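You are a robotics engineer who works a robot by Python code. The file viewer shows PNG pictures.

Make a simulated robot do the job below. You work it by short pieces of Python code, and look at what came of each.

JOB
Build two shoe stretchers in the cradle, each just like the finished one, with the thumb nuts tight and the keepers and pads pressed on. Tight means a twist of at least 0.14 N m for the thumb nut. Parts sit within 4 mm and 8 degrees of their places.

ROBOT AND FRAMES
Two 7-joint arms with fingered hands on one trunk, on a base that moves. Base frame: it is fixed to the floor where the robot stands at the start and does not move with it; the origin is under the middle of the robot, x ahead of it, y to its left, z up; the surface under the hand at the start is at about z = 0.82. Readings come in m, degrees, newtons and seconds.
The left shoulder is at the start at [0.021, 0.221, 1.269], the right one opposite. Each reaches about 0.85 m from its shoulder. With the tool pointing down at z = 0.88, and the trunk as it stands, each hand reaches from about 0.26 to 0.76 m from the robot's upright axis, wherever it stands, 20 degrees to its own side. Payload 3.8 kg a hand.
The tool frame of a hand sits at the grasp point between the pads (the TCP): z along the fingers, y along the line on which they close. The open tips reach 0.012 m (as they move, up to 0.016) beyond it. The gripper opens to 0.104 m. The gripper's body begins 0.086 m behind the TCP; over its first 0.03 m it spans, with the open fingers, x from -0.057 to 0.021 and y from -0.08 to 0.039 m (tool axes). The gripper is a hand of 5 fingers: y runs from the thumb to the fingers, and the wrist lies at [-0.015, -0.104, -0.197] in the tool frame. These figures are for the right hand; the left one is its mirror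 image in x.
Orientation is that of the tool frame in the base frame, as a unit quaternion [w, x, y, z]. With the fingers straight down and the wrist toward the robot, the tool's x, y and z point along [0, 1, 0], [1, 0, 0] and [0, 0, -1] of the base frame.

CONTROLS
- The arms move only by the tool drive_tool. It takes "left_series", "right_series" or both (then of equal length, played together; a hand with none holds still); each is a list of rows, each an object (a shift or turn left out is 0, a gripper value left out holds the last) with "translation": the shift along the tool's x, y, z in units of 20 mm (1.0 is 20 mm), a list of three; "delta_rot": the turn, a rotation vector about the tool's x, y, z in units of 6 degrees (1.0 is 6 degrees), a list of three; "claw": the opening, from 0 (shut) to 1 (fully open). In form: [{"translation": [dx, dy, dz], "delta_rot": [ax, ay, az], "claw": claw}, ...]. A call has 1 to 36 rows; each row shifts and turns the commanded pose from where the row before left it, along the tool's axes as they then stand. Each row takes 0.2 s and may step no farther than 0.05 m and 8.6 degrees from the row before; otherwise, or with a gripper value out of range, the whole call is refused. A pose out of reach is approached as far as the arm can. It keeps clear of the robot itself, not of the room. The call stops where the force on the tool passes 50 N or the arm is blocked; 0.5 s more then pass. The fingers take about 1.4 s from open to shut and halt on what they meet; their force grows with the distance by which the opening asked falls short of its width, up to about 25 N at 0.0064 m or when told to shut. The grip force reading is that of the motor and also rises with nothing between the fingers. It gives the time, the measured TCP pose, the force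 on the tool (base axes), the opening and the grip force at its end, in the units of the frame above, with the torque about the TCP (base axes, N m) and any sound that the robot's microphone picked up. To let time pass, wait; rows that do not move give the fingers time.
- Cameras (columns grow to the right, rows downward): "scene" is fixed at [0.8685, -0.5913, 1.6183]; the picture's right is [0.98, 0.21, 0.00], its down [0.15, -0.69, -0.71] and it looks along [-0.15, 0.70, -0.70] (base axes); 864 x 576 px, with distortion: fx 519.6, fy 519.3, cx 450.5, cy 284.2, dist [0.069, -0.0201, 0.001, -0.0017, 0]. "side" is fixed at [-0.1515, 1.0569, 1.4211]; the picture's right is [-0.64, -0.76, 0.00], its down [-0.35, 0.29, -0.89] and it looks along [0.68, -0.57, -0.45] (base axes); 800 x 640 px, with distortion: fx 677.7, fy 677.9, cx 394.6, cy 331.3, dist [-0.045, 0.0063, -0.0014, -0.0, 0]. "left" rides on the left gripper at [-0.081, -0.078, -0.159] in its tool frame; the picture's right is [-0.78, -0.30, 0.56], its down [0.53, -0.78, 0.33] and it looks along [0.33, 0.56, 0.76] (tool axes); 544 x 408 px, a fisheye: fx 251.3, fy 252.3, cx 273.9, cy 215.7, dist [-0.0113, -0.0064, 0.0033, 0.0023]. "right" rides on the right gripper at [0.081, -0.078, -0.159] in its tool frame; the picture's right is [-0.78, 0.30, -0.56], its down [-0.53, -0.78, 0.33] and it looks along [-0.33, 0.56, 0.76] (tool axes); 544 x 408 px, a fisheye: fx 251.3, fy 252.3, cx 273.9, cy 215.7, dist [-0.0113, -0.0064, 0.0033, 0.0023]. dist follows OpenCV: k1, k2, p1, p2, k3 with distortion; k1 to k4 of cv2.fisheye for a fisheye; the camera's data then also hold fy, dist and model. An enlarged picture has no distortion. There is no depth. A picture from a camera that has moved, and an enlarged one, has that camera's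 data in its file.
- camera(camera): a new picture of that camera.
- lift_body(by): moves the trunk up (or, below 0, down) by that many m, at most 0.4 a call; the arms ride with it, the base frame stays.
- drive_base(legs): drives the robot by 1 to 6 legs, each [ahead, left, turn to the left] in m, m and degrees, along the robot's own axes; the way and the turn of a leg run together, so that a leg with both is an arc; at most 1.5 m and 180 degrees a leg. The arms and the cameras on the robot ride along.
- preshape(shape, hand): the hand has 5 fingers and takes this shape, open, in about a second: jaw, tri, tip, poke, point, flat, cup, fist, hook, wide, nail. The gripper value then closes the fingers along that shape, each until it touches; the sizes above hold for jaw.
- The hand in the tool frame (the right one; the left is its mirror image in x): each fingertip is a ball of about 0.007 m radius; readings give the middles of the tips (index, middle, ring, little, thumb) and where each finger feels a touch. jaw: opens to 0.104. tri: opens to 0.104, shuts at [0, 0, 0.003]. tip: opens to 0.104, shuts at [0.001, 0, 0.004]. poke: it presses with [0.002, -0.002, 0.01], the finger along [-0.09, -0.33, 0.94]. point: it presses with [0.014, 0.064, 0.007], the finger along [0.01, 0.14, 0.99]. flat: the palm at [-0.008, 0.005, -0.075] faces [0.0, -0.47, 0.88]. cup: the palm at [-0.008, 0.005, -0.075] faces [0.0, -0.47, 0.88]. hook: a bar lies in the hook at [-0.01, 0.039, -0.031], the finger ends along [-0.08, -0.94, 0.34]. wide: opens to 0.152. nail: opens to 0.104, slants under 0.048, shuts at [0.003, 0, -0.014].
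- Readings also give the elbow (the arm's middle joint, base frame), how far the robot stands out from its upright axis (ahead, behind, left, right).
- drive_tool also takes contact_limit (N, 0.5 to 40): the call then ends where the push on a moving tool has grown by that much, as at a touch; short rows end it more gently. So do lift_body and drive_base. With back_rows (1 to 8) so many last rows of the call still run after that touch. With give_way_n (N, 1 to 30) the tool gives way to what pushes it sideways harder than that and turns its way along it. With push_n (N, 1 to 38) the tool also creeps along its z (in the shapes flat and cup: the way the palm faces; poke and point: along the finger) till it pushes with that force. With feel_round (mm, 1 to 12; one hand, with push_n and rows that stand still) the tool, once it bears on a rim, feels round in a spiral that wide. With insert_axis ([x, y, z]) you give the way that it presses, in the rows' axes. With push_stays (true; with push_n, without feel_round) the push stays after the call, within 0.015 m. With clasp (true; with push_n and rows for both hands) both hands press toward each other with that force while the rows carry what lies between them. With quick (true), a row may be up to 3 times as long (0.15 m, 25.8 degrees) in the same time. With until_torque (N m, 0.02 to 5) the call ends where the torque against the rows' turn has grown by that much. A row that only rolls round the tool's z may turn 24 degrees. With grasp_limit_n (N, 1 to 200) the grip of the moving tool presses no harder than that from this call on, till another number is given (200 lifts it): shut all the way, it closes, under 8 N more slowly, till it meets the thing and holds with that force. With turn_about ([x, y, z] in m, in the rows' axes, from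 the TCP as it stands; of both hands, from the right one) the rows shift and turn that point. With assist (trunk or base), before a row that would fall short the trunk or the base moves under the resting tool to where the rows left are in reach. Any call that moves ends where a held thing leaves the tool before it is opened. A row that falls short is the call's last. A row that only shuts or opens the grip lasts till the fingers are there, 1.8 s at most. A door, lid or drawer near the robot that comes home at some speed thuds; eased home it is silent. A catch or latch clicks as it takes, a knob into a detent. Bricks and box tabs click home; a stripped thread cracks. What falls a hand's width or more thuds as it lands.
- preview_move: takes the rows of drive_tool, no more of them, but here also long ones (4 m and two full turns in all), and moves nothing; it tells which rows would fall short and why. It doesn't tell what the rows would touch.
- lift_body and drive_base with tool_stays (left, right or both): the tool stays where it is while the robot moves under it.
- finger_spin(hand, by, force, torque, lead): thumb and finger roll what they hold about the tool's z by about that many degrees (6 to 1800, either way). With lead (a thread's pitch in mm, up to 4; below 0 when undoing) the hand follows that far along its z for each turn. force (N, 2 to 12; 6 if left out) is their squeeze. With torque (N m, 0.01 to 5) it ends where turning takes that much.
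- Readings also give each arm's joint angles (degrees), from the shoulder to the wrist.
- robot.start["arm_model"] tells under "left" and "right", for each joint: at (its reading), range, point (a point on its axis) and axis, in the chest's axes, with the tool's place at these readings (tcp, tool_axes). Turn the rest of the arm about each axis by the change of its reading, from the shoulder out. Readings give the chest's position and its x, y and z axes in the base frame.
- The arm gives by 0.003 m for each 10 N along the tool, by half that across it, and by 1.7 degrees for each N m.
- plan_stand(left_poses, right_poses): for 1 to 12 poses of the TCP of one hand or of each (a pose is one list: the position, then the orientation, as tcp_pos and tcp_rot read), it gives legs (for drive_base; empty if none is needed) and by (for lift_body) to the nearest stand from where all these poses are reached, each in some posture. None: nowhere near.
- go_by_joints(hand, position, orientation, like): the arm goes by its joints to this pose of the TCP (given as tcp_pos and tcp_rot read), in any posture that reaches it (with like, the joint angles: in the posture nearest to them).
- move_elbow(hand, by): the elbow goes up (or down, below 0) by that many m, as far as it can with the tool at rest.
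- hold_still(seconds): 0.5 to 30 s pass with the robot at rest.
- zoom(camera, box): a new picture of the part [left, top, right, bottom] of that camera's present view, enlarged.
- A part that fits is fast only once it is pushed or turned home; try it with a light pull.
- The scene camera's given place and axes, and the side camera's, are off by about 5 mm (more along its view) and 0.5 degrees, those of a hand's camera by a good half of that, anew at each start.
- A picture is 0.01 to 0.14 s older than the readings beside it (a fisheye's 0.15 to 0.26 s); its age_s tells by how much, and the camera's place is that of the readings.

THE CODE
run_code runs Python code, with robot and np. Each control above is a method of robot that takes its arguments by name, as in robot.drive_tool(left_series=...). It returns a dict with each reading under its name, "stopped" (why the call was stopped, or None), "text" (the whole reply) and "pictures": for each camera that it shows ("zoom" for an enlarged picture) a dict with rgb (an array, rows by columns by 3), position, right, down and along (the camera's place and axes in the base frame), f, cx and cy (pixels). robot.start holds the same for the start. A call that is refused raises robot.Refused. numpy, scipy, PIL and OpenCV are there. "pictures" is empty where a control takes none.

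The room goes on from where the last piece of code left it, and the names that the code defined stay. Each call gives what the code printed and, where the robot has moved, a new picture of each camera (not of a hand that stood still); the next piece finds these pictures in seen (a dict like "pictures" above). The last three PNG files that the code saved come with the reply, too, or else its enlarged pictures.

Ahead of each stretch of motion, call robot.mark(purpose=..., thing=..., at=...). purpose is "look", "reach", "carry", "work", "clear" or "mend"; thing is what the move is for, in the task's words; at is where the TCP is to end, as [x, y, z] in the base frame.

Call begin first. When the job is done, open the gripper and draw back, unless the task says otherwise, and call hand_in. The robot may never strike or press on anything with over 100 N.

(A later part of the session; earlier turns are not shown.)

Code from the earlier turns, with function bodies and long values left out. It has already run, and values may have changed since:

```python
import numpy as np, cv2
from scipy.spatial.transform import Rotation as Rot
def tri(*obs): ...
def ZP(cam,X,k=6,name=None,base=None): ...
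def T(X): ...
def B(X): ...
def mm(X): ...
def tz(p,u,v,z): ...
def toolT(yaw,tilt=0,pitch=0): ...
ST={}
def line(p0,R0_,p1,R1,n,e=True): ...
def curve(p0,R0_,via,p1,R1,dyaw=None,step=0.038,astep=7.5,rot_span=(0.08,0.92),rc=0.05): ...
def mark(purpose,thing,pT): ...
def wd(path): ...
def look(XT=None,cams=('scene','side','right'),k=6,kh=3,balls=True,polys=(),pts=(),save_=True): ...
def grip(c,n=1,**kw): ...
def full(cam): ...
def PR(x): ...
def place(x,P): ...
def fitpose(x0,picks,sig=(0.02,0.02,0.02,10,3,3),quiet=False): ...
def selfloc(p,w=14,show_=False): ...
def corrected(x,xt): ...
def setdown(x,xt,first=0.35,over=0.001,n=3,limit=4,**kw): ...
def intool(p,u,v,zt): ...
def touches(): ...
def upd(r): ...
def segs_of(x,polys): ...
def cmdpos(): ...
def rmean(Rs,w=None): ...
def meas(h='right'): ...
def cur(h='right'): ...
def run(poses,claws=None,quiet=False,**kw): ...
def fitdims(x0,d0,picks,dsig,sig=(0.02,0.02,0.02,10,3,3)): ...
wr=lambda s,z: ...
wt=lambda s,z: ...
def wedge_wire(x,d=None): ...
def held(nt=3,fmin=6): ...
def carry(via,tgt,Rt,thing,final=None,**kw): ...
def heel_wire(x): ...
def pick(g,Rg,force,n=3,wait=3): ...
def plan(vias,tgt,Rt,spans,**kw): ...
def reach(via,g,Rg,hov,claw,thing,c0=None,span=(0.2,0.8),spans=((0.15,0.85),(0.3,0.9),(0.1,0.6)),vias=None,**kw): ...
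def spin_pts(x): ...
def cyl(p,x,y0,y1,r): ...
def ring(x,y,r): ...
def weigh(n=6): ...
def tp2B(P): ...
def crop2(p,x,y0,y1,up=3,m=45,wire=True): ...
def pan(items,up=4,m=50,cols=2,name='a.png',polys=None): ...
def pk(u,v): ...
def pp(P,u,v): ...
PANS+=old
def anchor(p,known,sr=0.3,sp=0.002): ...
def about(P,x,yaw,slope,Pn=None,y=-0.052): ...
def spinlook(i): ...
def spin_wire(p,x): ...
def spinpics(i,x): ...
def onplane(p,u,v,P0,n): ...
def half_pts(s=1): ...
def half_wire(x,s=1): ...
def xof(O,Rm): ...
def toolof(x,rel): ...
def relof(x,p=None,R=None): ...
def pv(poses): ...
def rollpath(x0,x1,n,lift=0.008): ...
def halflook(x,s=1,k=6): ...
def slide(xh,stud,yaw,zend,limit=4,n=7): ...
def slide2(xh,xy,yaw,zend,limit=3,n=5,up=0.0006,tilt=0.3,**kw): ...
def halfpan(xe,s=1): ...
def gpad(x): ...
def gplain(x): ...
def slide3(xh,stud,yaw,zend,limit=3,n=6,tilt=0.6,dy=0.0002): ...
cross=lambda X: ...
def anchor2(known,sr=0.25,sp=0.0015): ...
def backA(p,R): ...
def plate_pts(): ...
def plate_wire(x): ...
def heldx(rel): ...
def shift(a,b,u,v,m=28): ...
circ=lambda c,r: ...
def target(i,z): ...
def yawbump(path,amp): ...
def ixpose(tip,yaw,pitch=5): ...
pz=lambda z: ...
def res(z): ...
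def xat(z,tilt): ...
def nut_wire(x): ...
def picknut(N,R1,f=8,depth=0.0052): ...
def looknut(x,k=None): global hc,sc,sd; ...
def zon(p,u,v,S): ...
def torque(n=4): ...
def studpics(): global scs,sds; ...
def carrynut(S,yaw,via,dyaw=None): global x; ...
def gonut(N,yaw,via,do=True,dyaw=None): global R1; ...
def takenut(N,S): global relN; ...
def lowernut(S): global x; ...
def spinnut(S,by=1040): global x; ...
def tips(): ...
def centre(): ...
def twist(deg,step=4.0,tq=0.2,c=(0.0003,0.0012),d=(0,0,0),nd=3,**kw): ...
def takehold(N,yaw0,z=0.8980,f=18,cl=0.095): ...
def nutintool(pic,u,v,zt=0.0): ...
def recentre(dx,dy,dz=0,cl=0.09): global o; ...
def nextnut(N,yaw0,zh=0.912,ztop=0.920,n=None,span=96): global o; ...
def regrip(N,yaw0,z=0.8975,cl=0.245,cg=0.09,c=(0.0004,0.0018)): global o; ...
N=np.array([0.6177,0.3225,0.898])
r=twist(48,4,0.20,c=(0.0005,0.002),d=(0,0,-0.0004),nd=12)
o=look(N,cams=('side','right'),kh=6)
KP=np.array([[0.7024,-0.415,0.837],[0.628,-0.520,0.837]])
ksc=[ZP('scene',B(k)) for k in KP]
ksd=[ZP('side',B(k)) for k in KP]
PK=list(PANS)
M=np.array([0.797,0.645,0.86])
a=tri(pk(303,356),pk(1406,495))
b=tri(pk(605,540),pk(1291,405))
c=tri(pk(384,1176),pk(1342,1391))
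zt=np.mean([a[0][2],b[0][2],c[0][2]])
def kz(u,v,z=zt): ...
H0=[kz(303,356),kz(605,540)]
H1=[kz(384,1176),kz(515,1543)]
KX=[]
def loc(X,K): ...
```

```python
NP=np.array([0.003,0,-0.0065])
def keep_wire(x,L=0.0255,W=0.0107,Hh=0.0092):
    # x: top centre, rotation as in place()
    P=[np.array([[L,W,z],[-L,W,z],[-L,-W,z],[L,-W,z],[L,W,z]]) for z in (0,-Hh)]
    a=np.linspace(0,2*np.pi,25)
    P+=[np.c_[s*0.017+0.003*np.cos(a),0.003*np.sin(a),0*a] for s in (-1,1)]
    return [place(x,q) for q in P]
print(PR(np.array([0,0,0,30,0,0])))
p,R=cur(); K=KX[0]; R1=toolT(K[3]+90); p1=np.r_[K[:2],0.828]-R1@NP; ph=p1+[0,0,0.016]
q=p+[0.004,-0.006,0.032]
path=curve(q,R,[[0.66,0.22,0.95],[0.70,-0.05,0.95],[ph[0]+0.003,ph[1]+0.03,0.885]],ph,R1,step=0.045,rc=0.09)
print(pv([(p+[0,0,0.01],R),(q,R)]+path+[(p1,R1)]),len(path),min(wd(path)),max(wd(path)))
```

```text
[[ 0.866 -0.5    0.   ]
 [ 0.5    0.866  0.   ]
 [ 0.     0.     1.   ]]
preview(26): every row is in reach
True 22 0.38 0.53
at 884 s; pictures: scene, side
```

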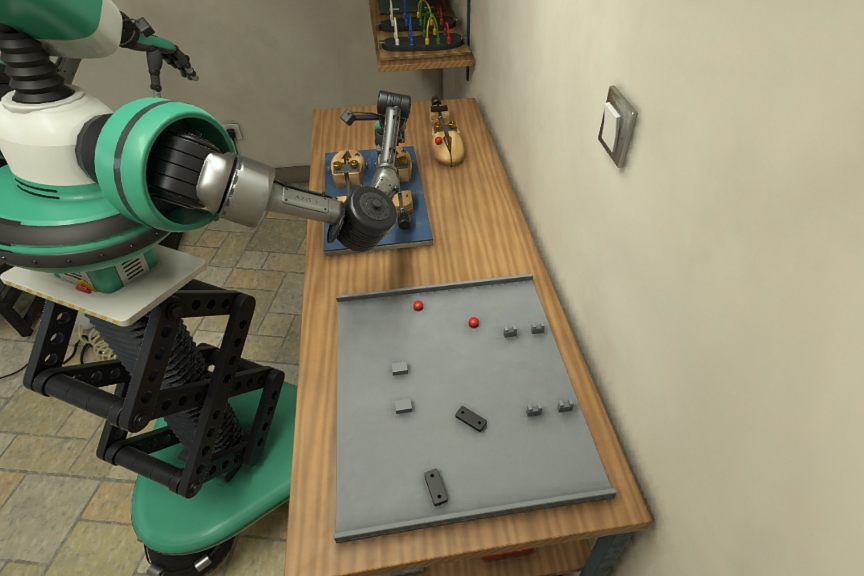

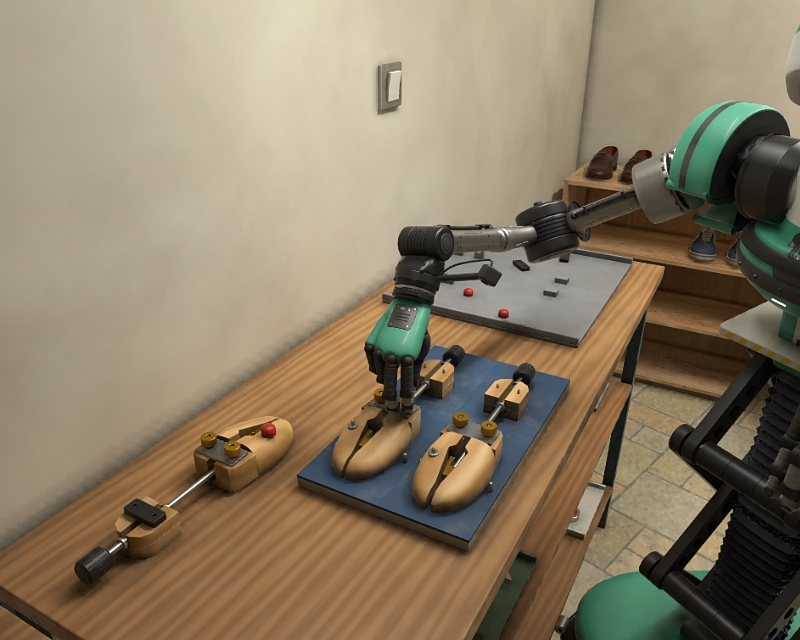

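```python
mark('clear','thumb nut',q)
r=run([(p+[0,0,0.002],R),(p+[0,0,0.008],R),(p+[0,0,0.018],R),(q,R)],[0.235,0.27,0.3,0.4])
mark('reach','keeper',p1)
r=upd(robot.preshape(shape='nail',hand='right'))
p,R=cur()
path=curve(p,R,[[0.66,0.22,0.95],[0.70,-0.05,0.95],[ph[0]+0.003,ph[1]+0.03,0.885]],ph,R1,step=0.045,rc=0.09)
r=run(path+[path[-1]]*2,[0.8,0.6,0.45]+[0.31]*(len(path)-1),grasp_limit_n=5)
print(np.round(np.array(ST['right_fingertips'])*1000,1))
xk=np.r_[K[:3],K[3],0,0]
o=look(K[:3],cams=('scene','side','right'),kh=4,polys=keep_wire(xk))
```

```text
t 885.3 stop: None | tcp [621.1 314.1 929.8] yaw 96.3 lean [-0.5  0.3] F [-0.4  0.1  1.1] M [-0.03  0.01  0.  ] w 0.0417 g 0.0
   q [48.6, 48.6, -30.9, 90.4, 70.2, -71.3, -16.6] elbow [ 0.567 -0.097  1.045] chest z 1.1817
   > right joints allow a turn about the tool's z of: [180.0, -90.0]
t 891.5 stop: None | tcp [ 702.6 -417.6  837. ] yaw 45.9 lean [-0. -0.] F [ 0.2  0.  -0.4] M [-0.02  0.01 -0.03] w 0.0334 g 0.1
   q [89.8, 141.8, -117.9, 75.3, 147.9, -48.7, -85.1] elbow [ 0.366 -0.405  1.187] chest z 1.1819
   > right_mean force: [-0.12, -0.01, -0.3]
   > right joints allow a turn about the tool's z of: [230.0, -100.0]
[[  2.   24.1 -13.5]
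 [ -8.8  -4.5 -47.2]
 [-24.8  -6.3 -55.5]
 [-36.8  -8.4 -60.4]
 [  1.1 -25.  -15.9]]
at 891 s; pictures: scene, right, side, a.png, b.png, c.png
```

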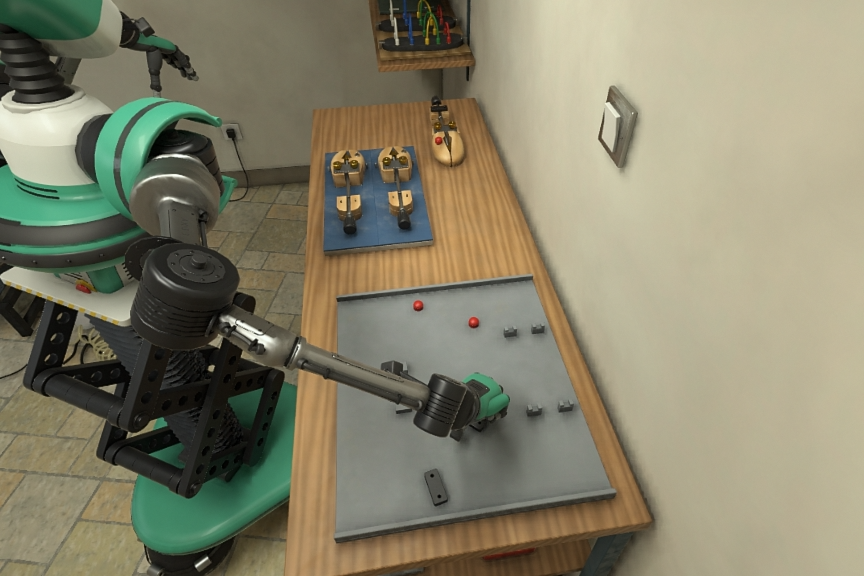

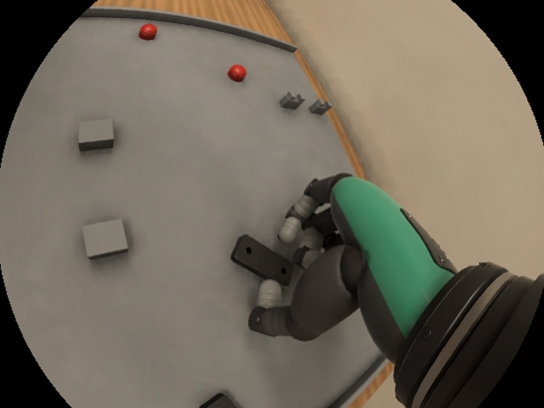

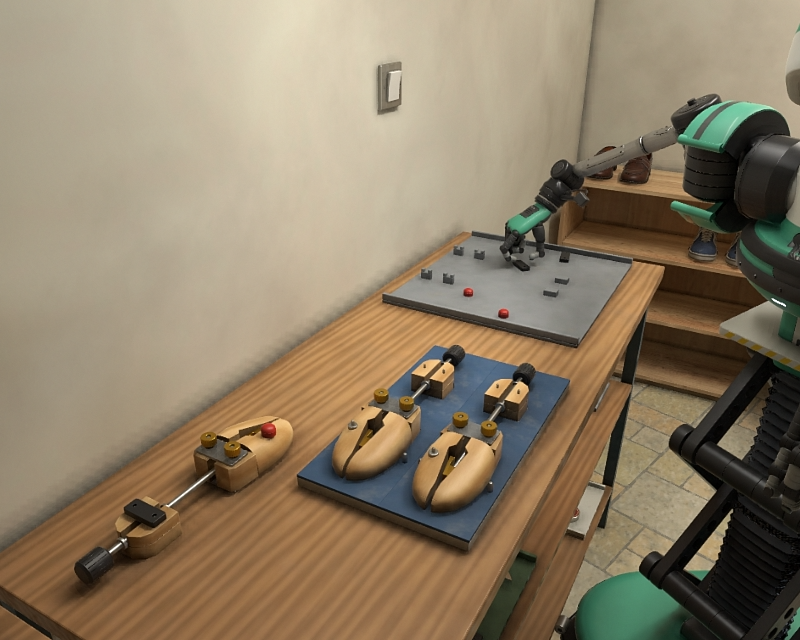

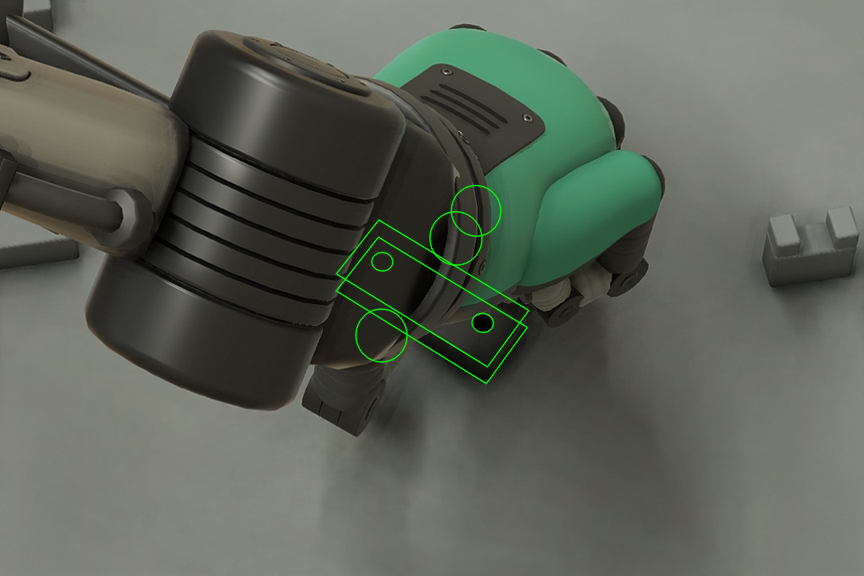

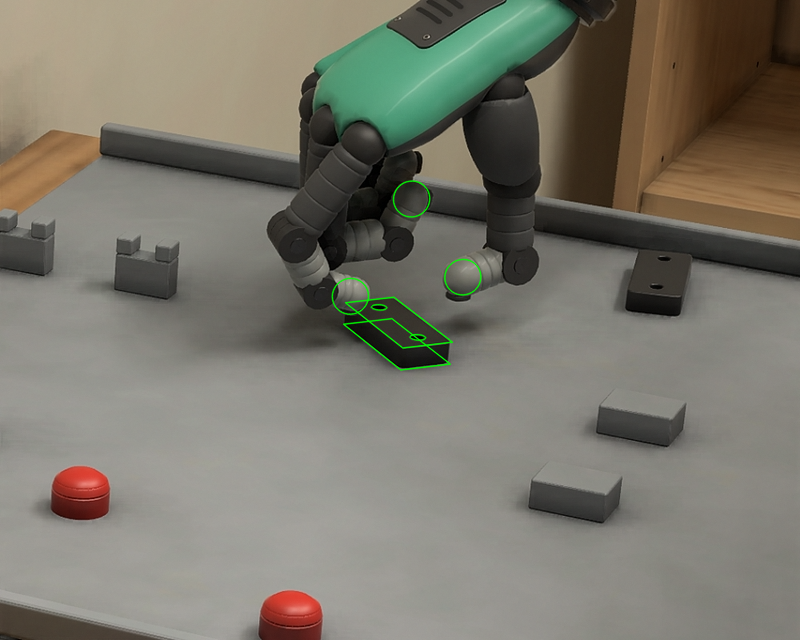

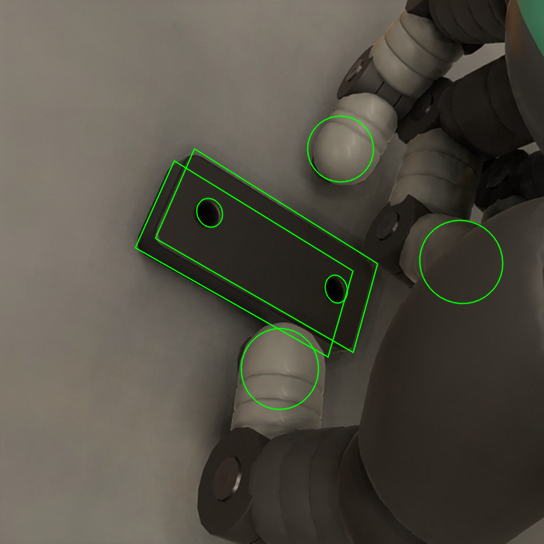

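```python
PN=np.array([[0.496,0.188,0.8786],[0.530,0.188,0.8786],[0.621,0.188,0.8786],[0.655,0.188,0.8786]])
psc=ZP('scene',B(PN.mean(0))); psd=ZP('side',B(PN.mean(0)))
pan([(psc,s) for s in PN]+[(psd,s) for s in PN],up=7,m=30,cols=4,name='a.png',polys=[circ(s,0.0015) for s in PN]); PP=list(PANS)
PS=np.array([[0.541,0.388,0.885],[0.667,0.388,0.885]])
qsc=ZP('scene',B(PS.mean(0))); qsd=ZP('side',B(PS.mean(0)))
MP=np.array([0.77,0.445,0.875]); msc=ZP('scene',B(MP)); msd=ZP('side',B(MP))
pan([(qsc,PS[0]),(qsc,PS[1]),(msc,MP),(qsd,PS[0]),(qsd,PS[1]),(msd,MP)],up=5,m=55,cols=3,name='b.png',polys=[circ(s,0.0015) for s in PS]); PQ=list(PANS)
PD=np.array([[0.643,-0.144,0.843],[0.7472,-0.2065,0.843]])
dsc=ZP('scene',B(PD.mean(0))); dsd=ZP('side',B(PD.mean(0)))
pan([(dsc,s-[0,0,0.007]) for s in PD]+[(dsd,s-[0,0,0.007]) for s in PD],up=7,m=50,cols=2,name='c.png',polys=[circ(s-[0,0,z],0.009) for s in PD for z in (0.015,0.006)]); PDP=list(PANS)
```

```text
at 891 s; pictures: a.png, b.png, c.png
```

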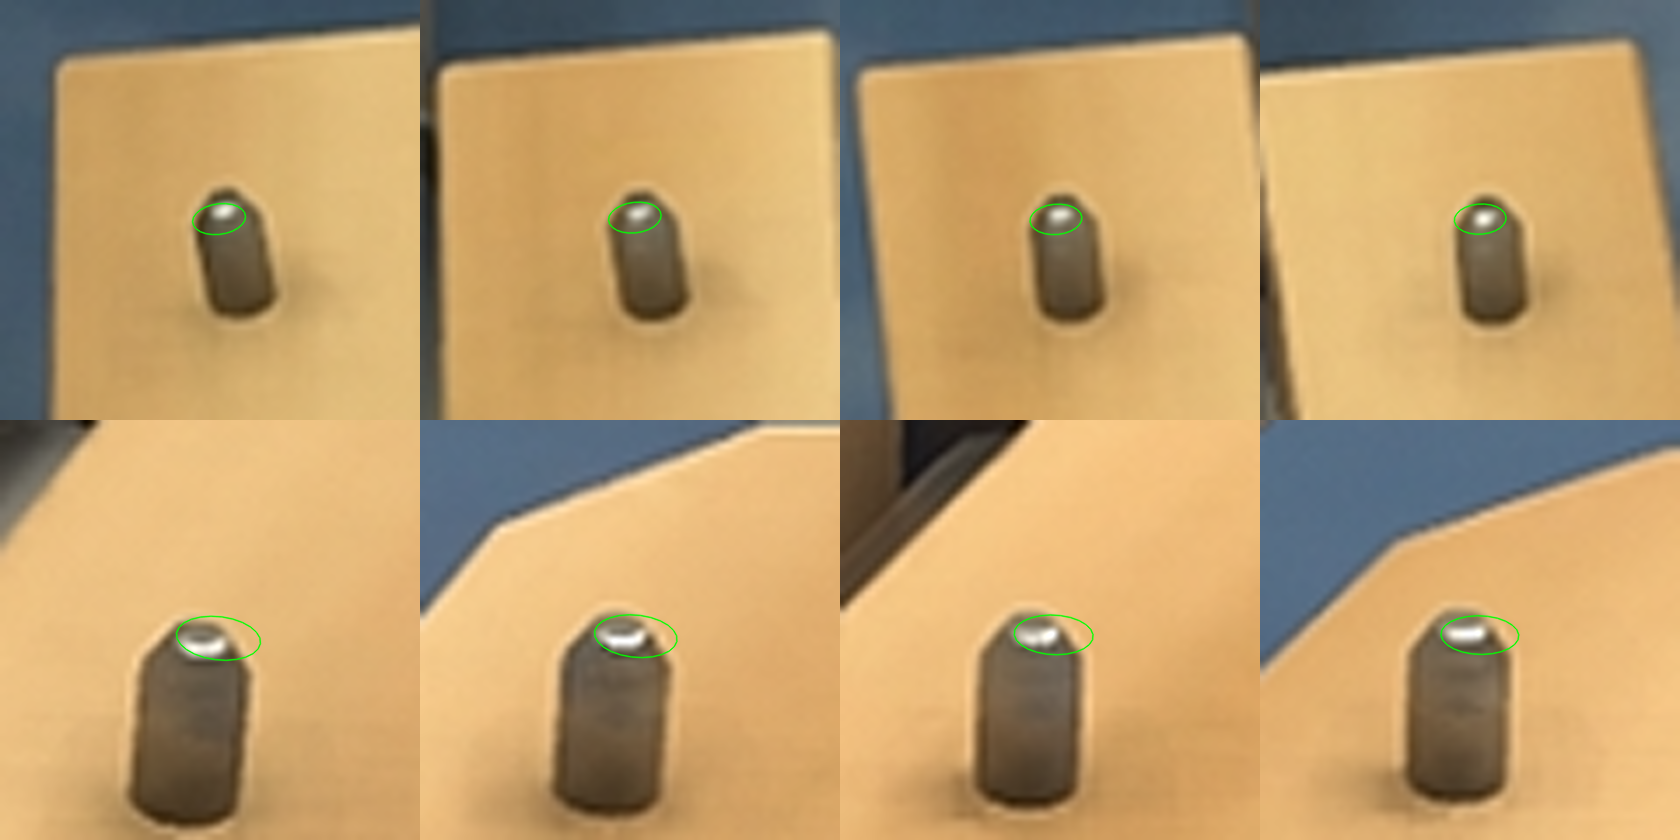

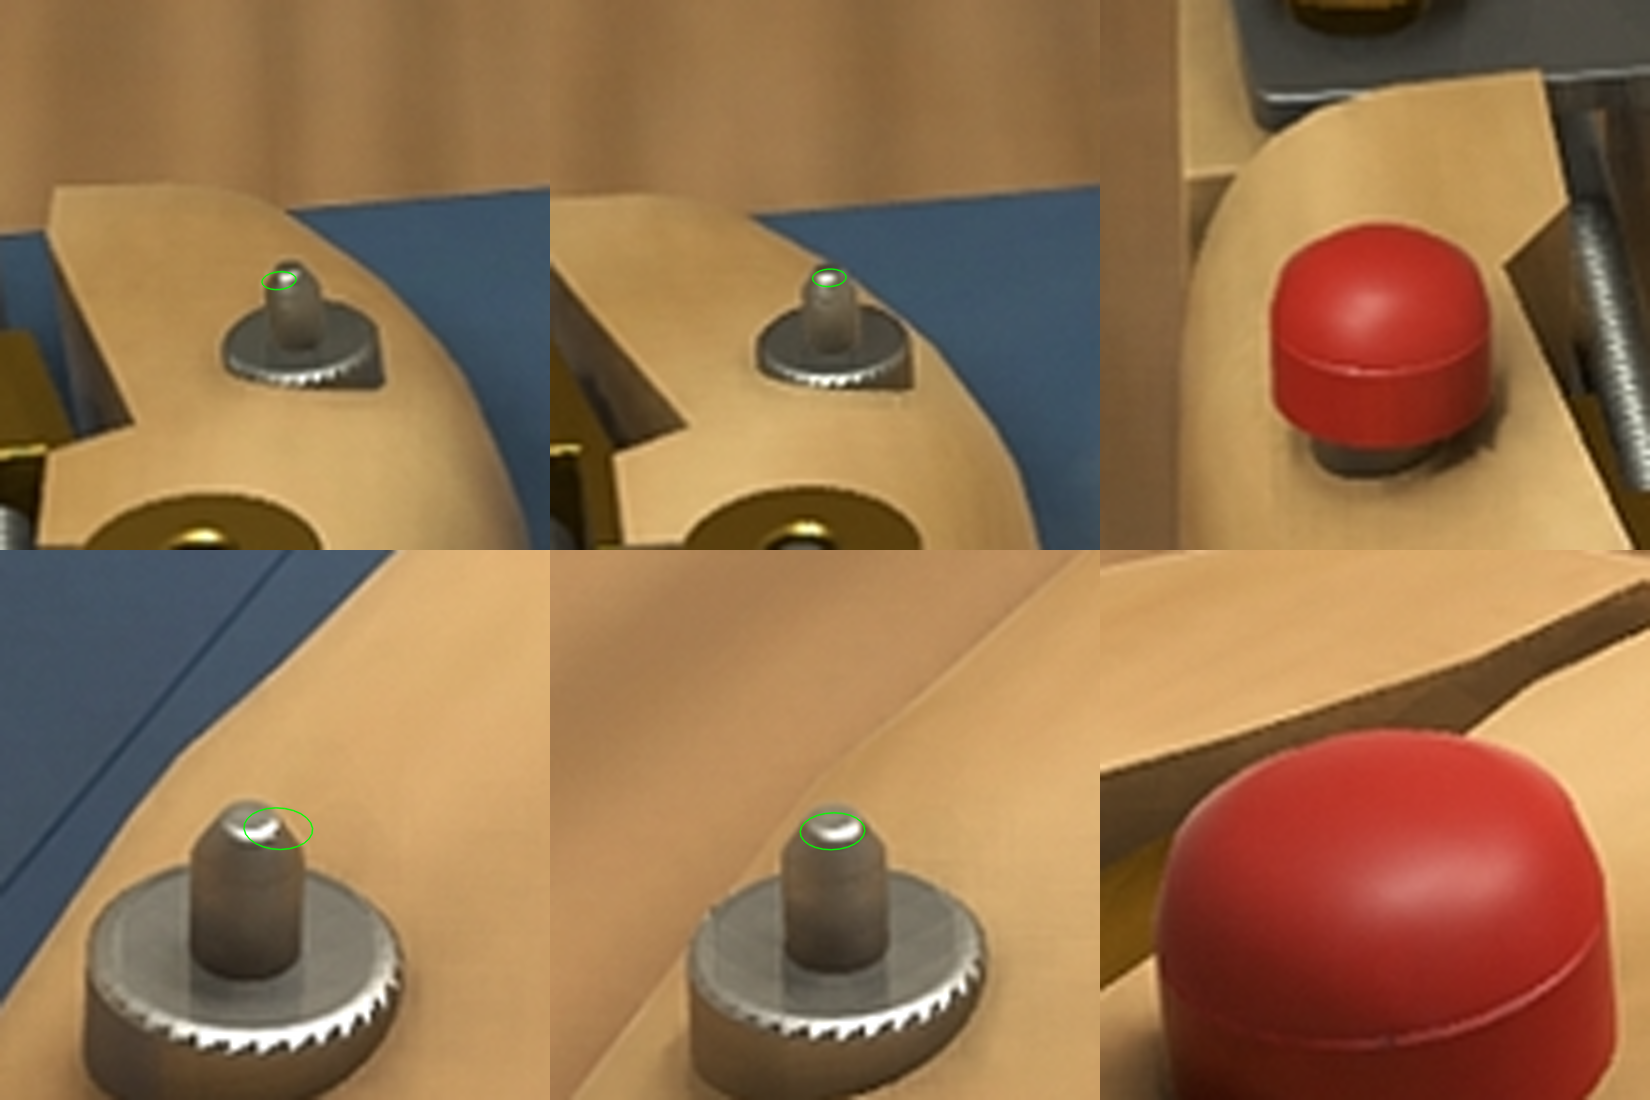

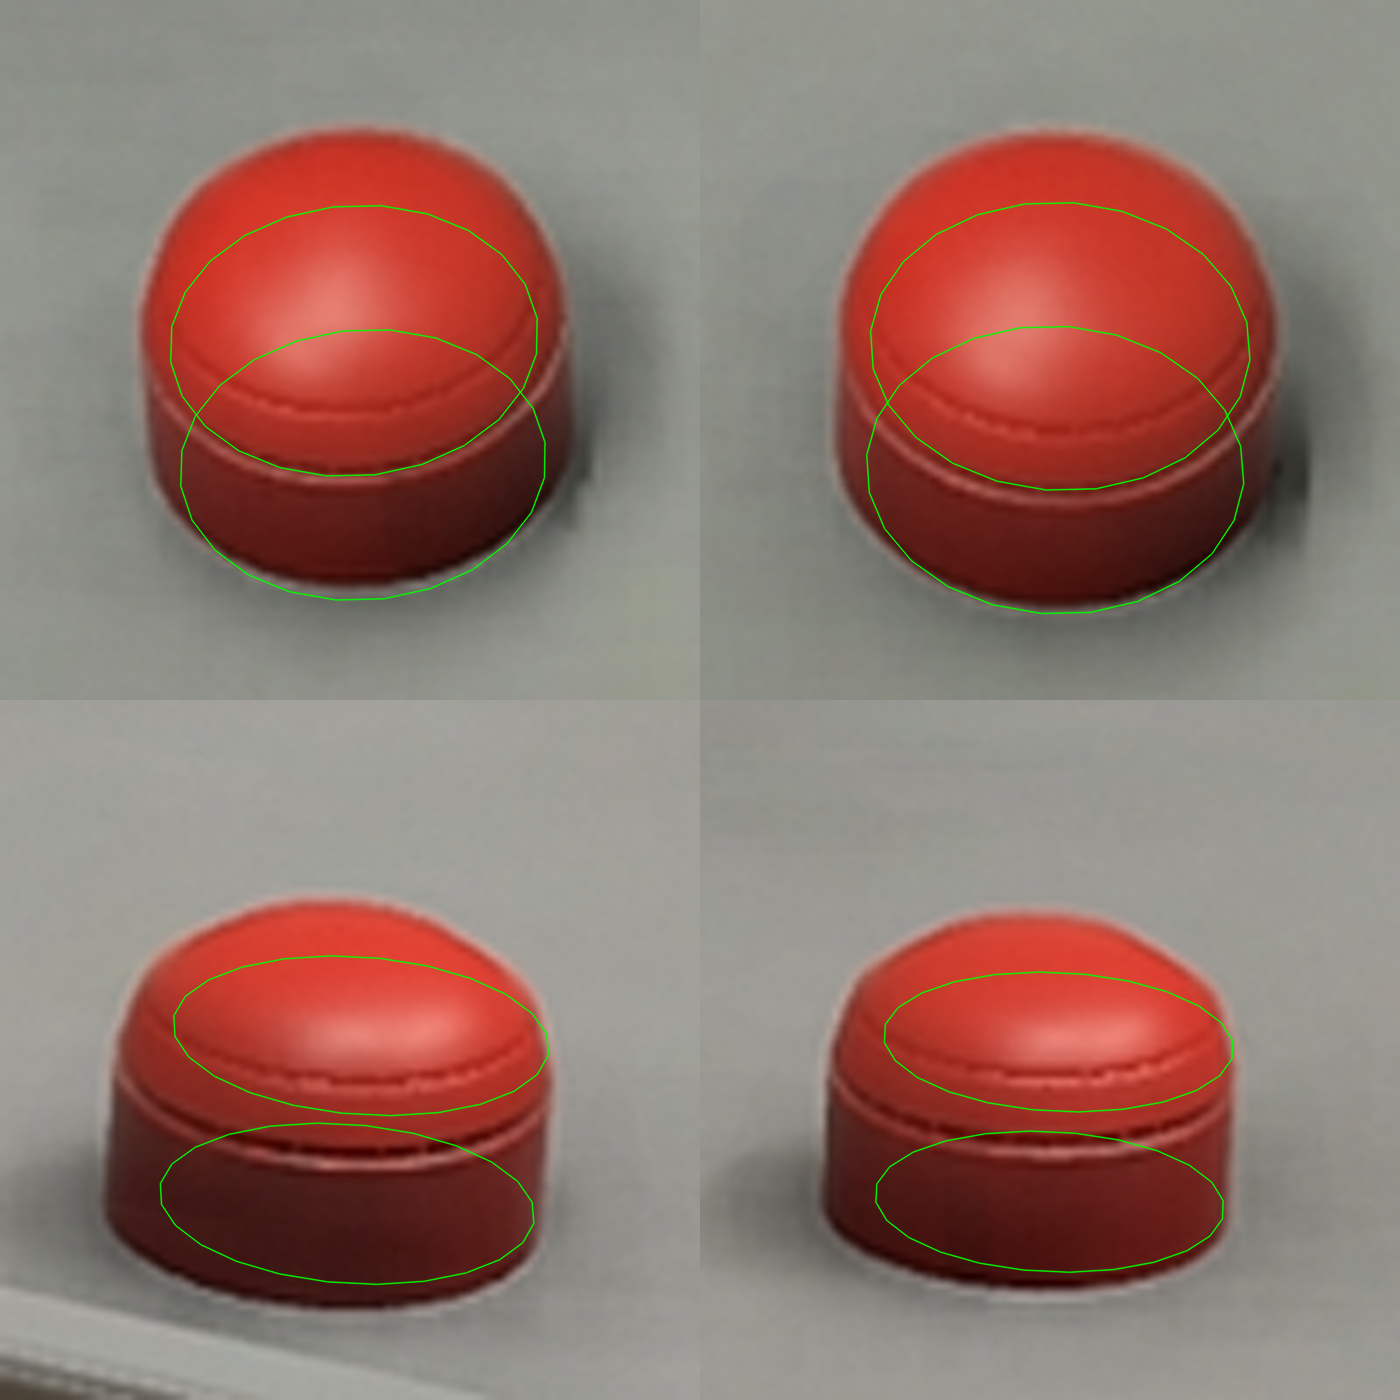

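```python
PANS[:]=PP
for i,(a,b) in enumerate(zip([(225,200),(639,203),(1061,205),(1486,207)],[(200,636),(620,628),(1032,628),(1461,626)])):
    h=tri(pk(*a),pk(*b)); PN[i]=T(h[0]); print(mm(PN[i]),h[1])
PANS[:]=PQ
for i,(a,b) in enumerate(zip([(290,270),(829,272)],[(248,820),(834,823)])):
    h=tri(pk(*a),pk(*b)); PS[i]=T(h[0]); print(mm(PS[i]),h[1])
PANS[:]=PDP
for i,(a,b) in enumerate(zip([(357,325),(1058,332)],[(334,1070),(1033,1072)])):
    h=tri(pk(*a),pk(*b)); print(mm(T(h[0])),h[1]); PD[i,:2]=T(h[0])[:2]
def tiltx(R,a): return R@Rot.from_euler('x',a,degrees=True).as_matrix()
NP=np.array([0.0017,-0.0004,-0.0065])
p,R=cur(); K=KX[0]; R1=tiltx(toolT(K[3]+90),-2.0); p1=np.r_[K[:2],0.828]-R1@NP
print(mm(p),mm(p1))
r=run(line(p,R,p1+[0,0,0.003],R1,4)+[(p1+[0,0,0.001],R1),(p1-[0,0,0.001],R1),(p1-[0,0,0.003],R1)],contact_limit=3)
print(np.round(np.array(ST['right_fingertips'])*1000,1)[[0,4]])
o=look(K[:3],cams=('side','right'),kh=5,polys=keep_wire(xk))
pan([(o['side'],K[:3])],up=6,m=100,cols=1,name='c.png')
```

```text
[496.4 189.  879.1] [0.04, 0.04]
[530.4 188.6 879.1] [0.03, 0.03]
[621.5 188.7 879.1] [0.08, 0.08]
[655.5 188.5 879.1] [0.06, 0.06]
[542.1 388.7 885.5] [0.01, 0.01]
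[667.  388.  885.5] [0.09, 0.09]
[ 643.4 -142.   835.8] [0.07, 0.07]
[ 747.6 -204.6  835.8] [0.12, 0.12]
[ 702.6 -417.6  837. ] [ 704.2 -415.5  821.5]
t 893.6 stop: stopped in row 7 (right hand): the force on the tool changed by as much as was asked; the commanded pose now lies on the row's line, as far along as the tool got | tcp [ 703.3 -414.6  821.3] yaw 45.9 lean [-2.  0.] F [-0.2 -1.   2.4] M [-0.05  0.04  0.04] w 0.0331 g 0.1
   q [93.9, 141.5, -120.1, 73.2, 147.7, -48.8, -86.9] elbow [ 0.366 -0.408  1.17 ] chest z 1.1819
   > right_touch: [-, -, -, -, [-0.0012, -0.0258, -0.0068]]
   > right joints allow a turn about the tool's z of: [70.0, -100.0]
   > stopped in row 7 (right hand): the force on the tool changed by as much as was asked; the commanded pose now lies on the row's line, as far along as the tool got
[[  2.   24.1 -13.5]
 [  2.1 -24.2 -14.9]]
at 894 s; pictures: scene, right, side, a.png, b.png, c.png
```

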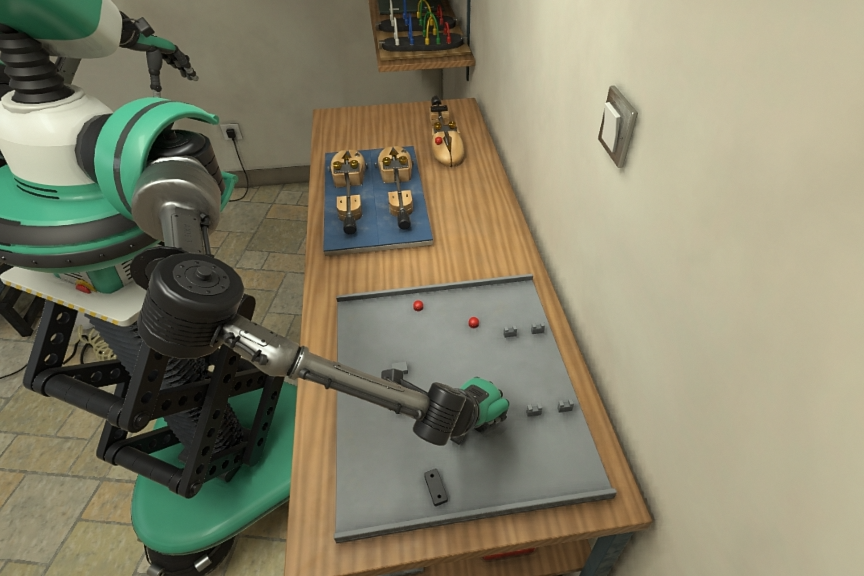

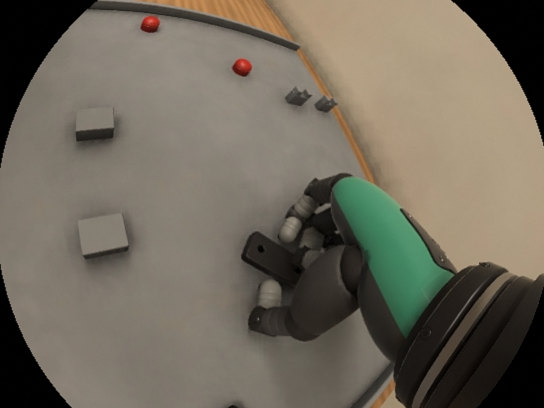

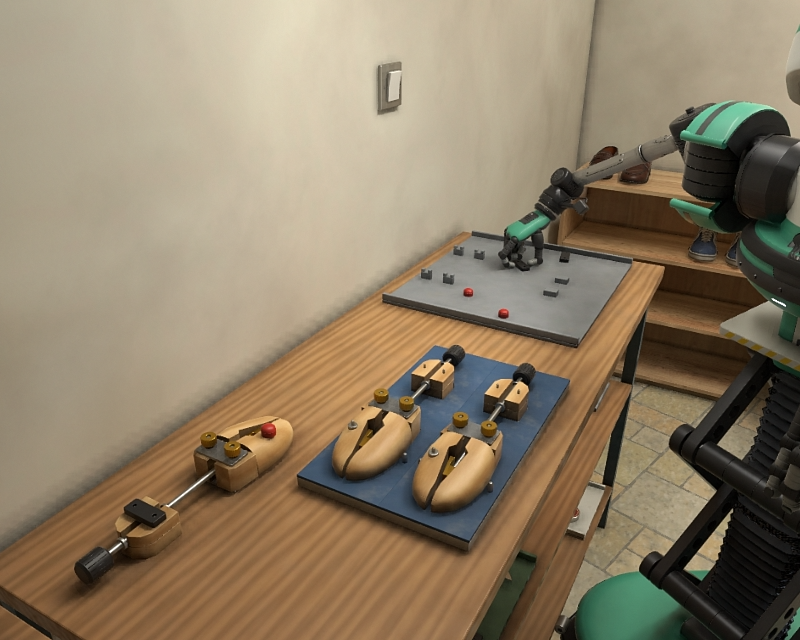

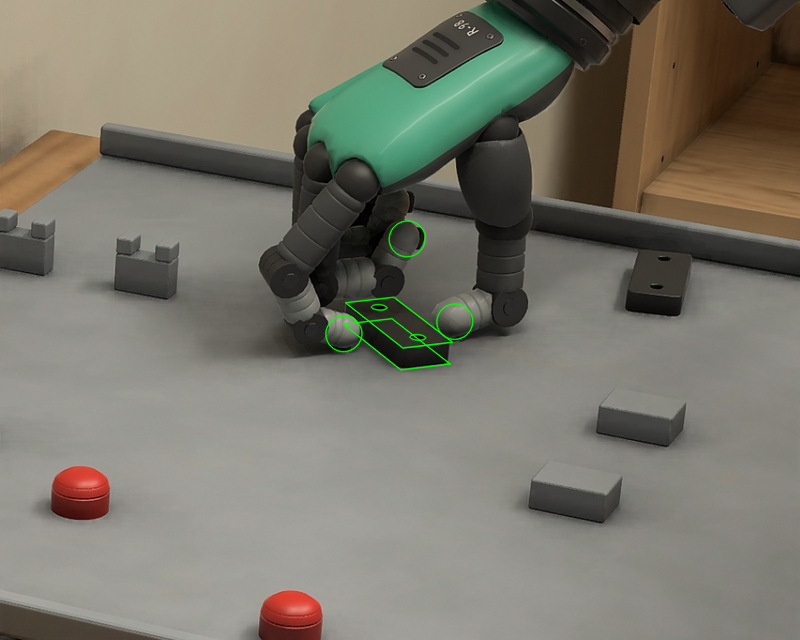

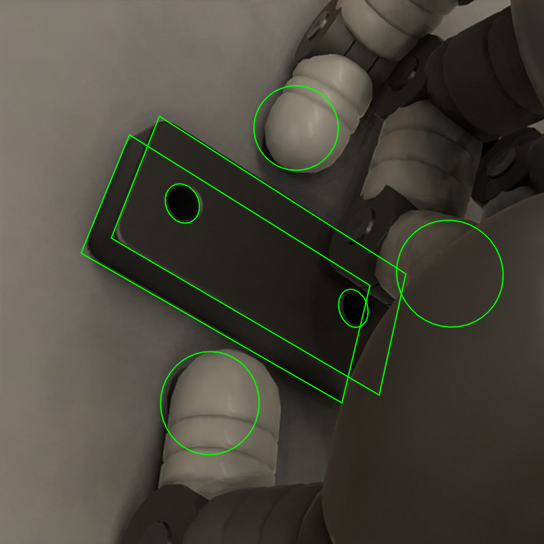

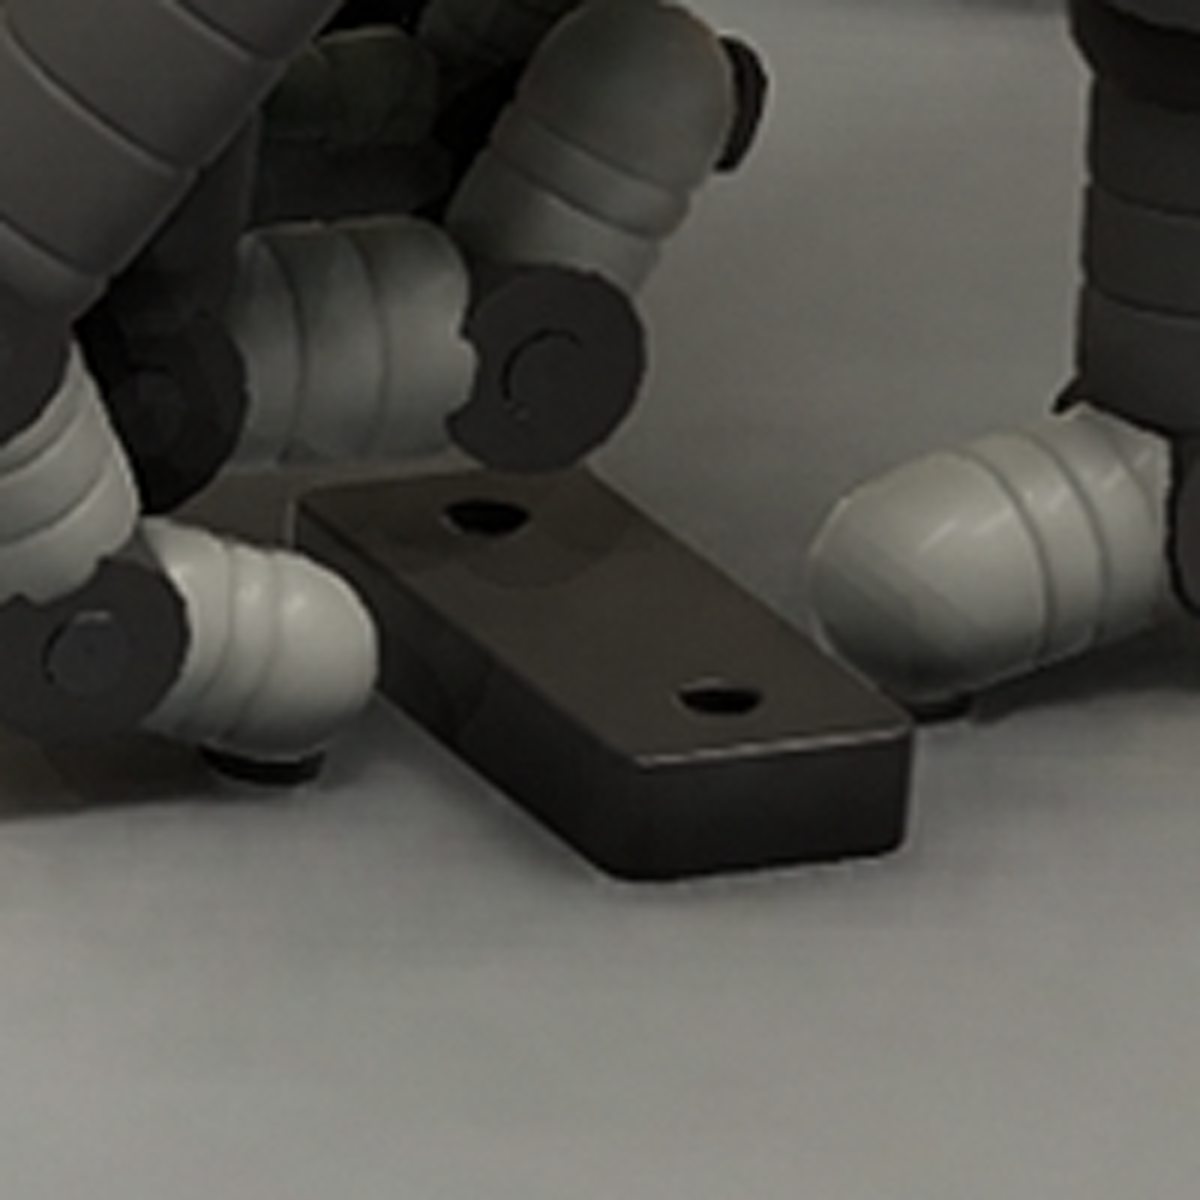

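```python
r=grip(0,2,grasp_limit_n=6,push_n=2.5)
print(np.round(np.array(ST['right_fingertips'])*1000,1)[[0,4]])
o=look(K[:3],cams=('side','right'),kh=5,polys=keep_wire(xk))
pan([(o['side'],K[:3])],up=6,m=100,cols=1,name='c.png',polys=keep_wire(xk))
```

```text
t 895.8 stop: None | tcp [ 703.3 -414.8  821.1] yaw 45.9 lean [-1.9  0. ] F [-0.5  0.1  3.3] M [0.   0.   0.04] w 0.0173 g 5.7
   q [94.1, 141.5, -120.1, 73.1, 147.8, -48.9, -86.9] elbow [ 0.367 -0.408  1.17 ] chest z 1.1819
   > right_mean force: [0.07, -0.23, 3.06]
   > right_touch: [[0.0001, 0.0112, -0.0108], -, -, -, [0.0011, -0.0122, -0.0111]]
   > right joints allow a turn about the tool's z of: [70.0, -100.0]
[[  3.   16.1 -14.4]
 [  2.9 -16.5 -15. ]]
at 896 s; pictures: scene, right, side, a.png, b.png, c.png
```

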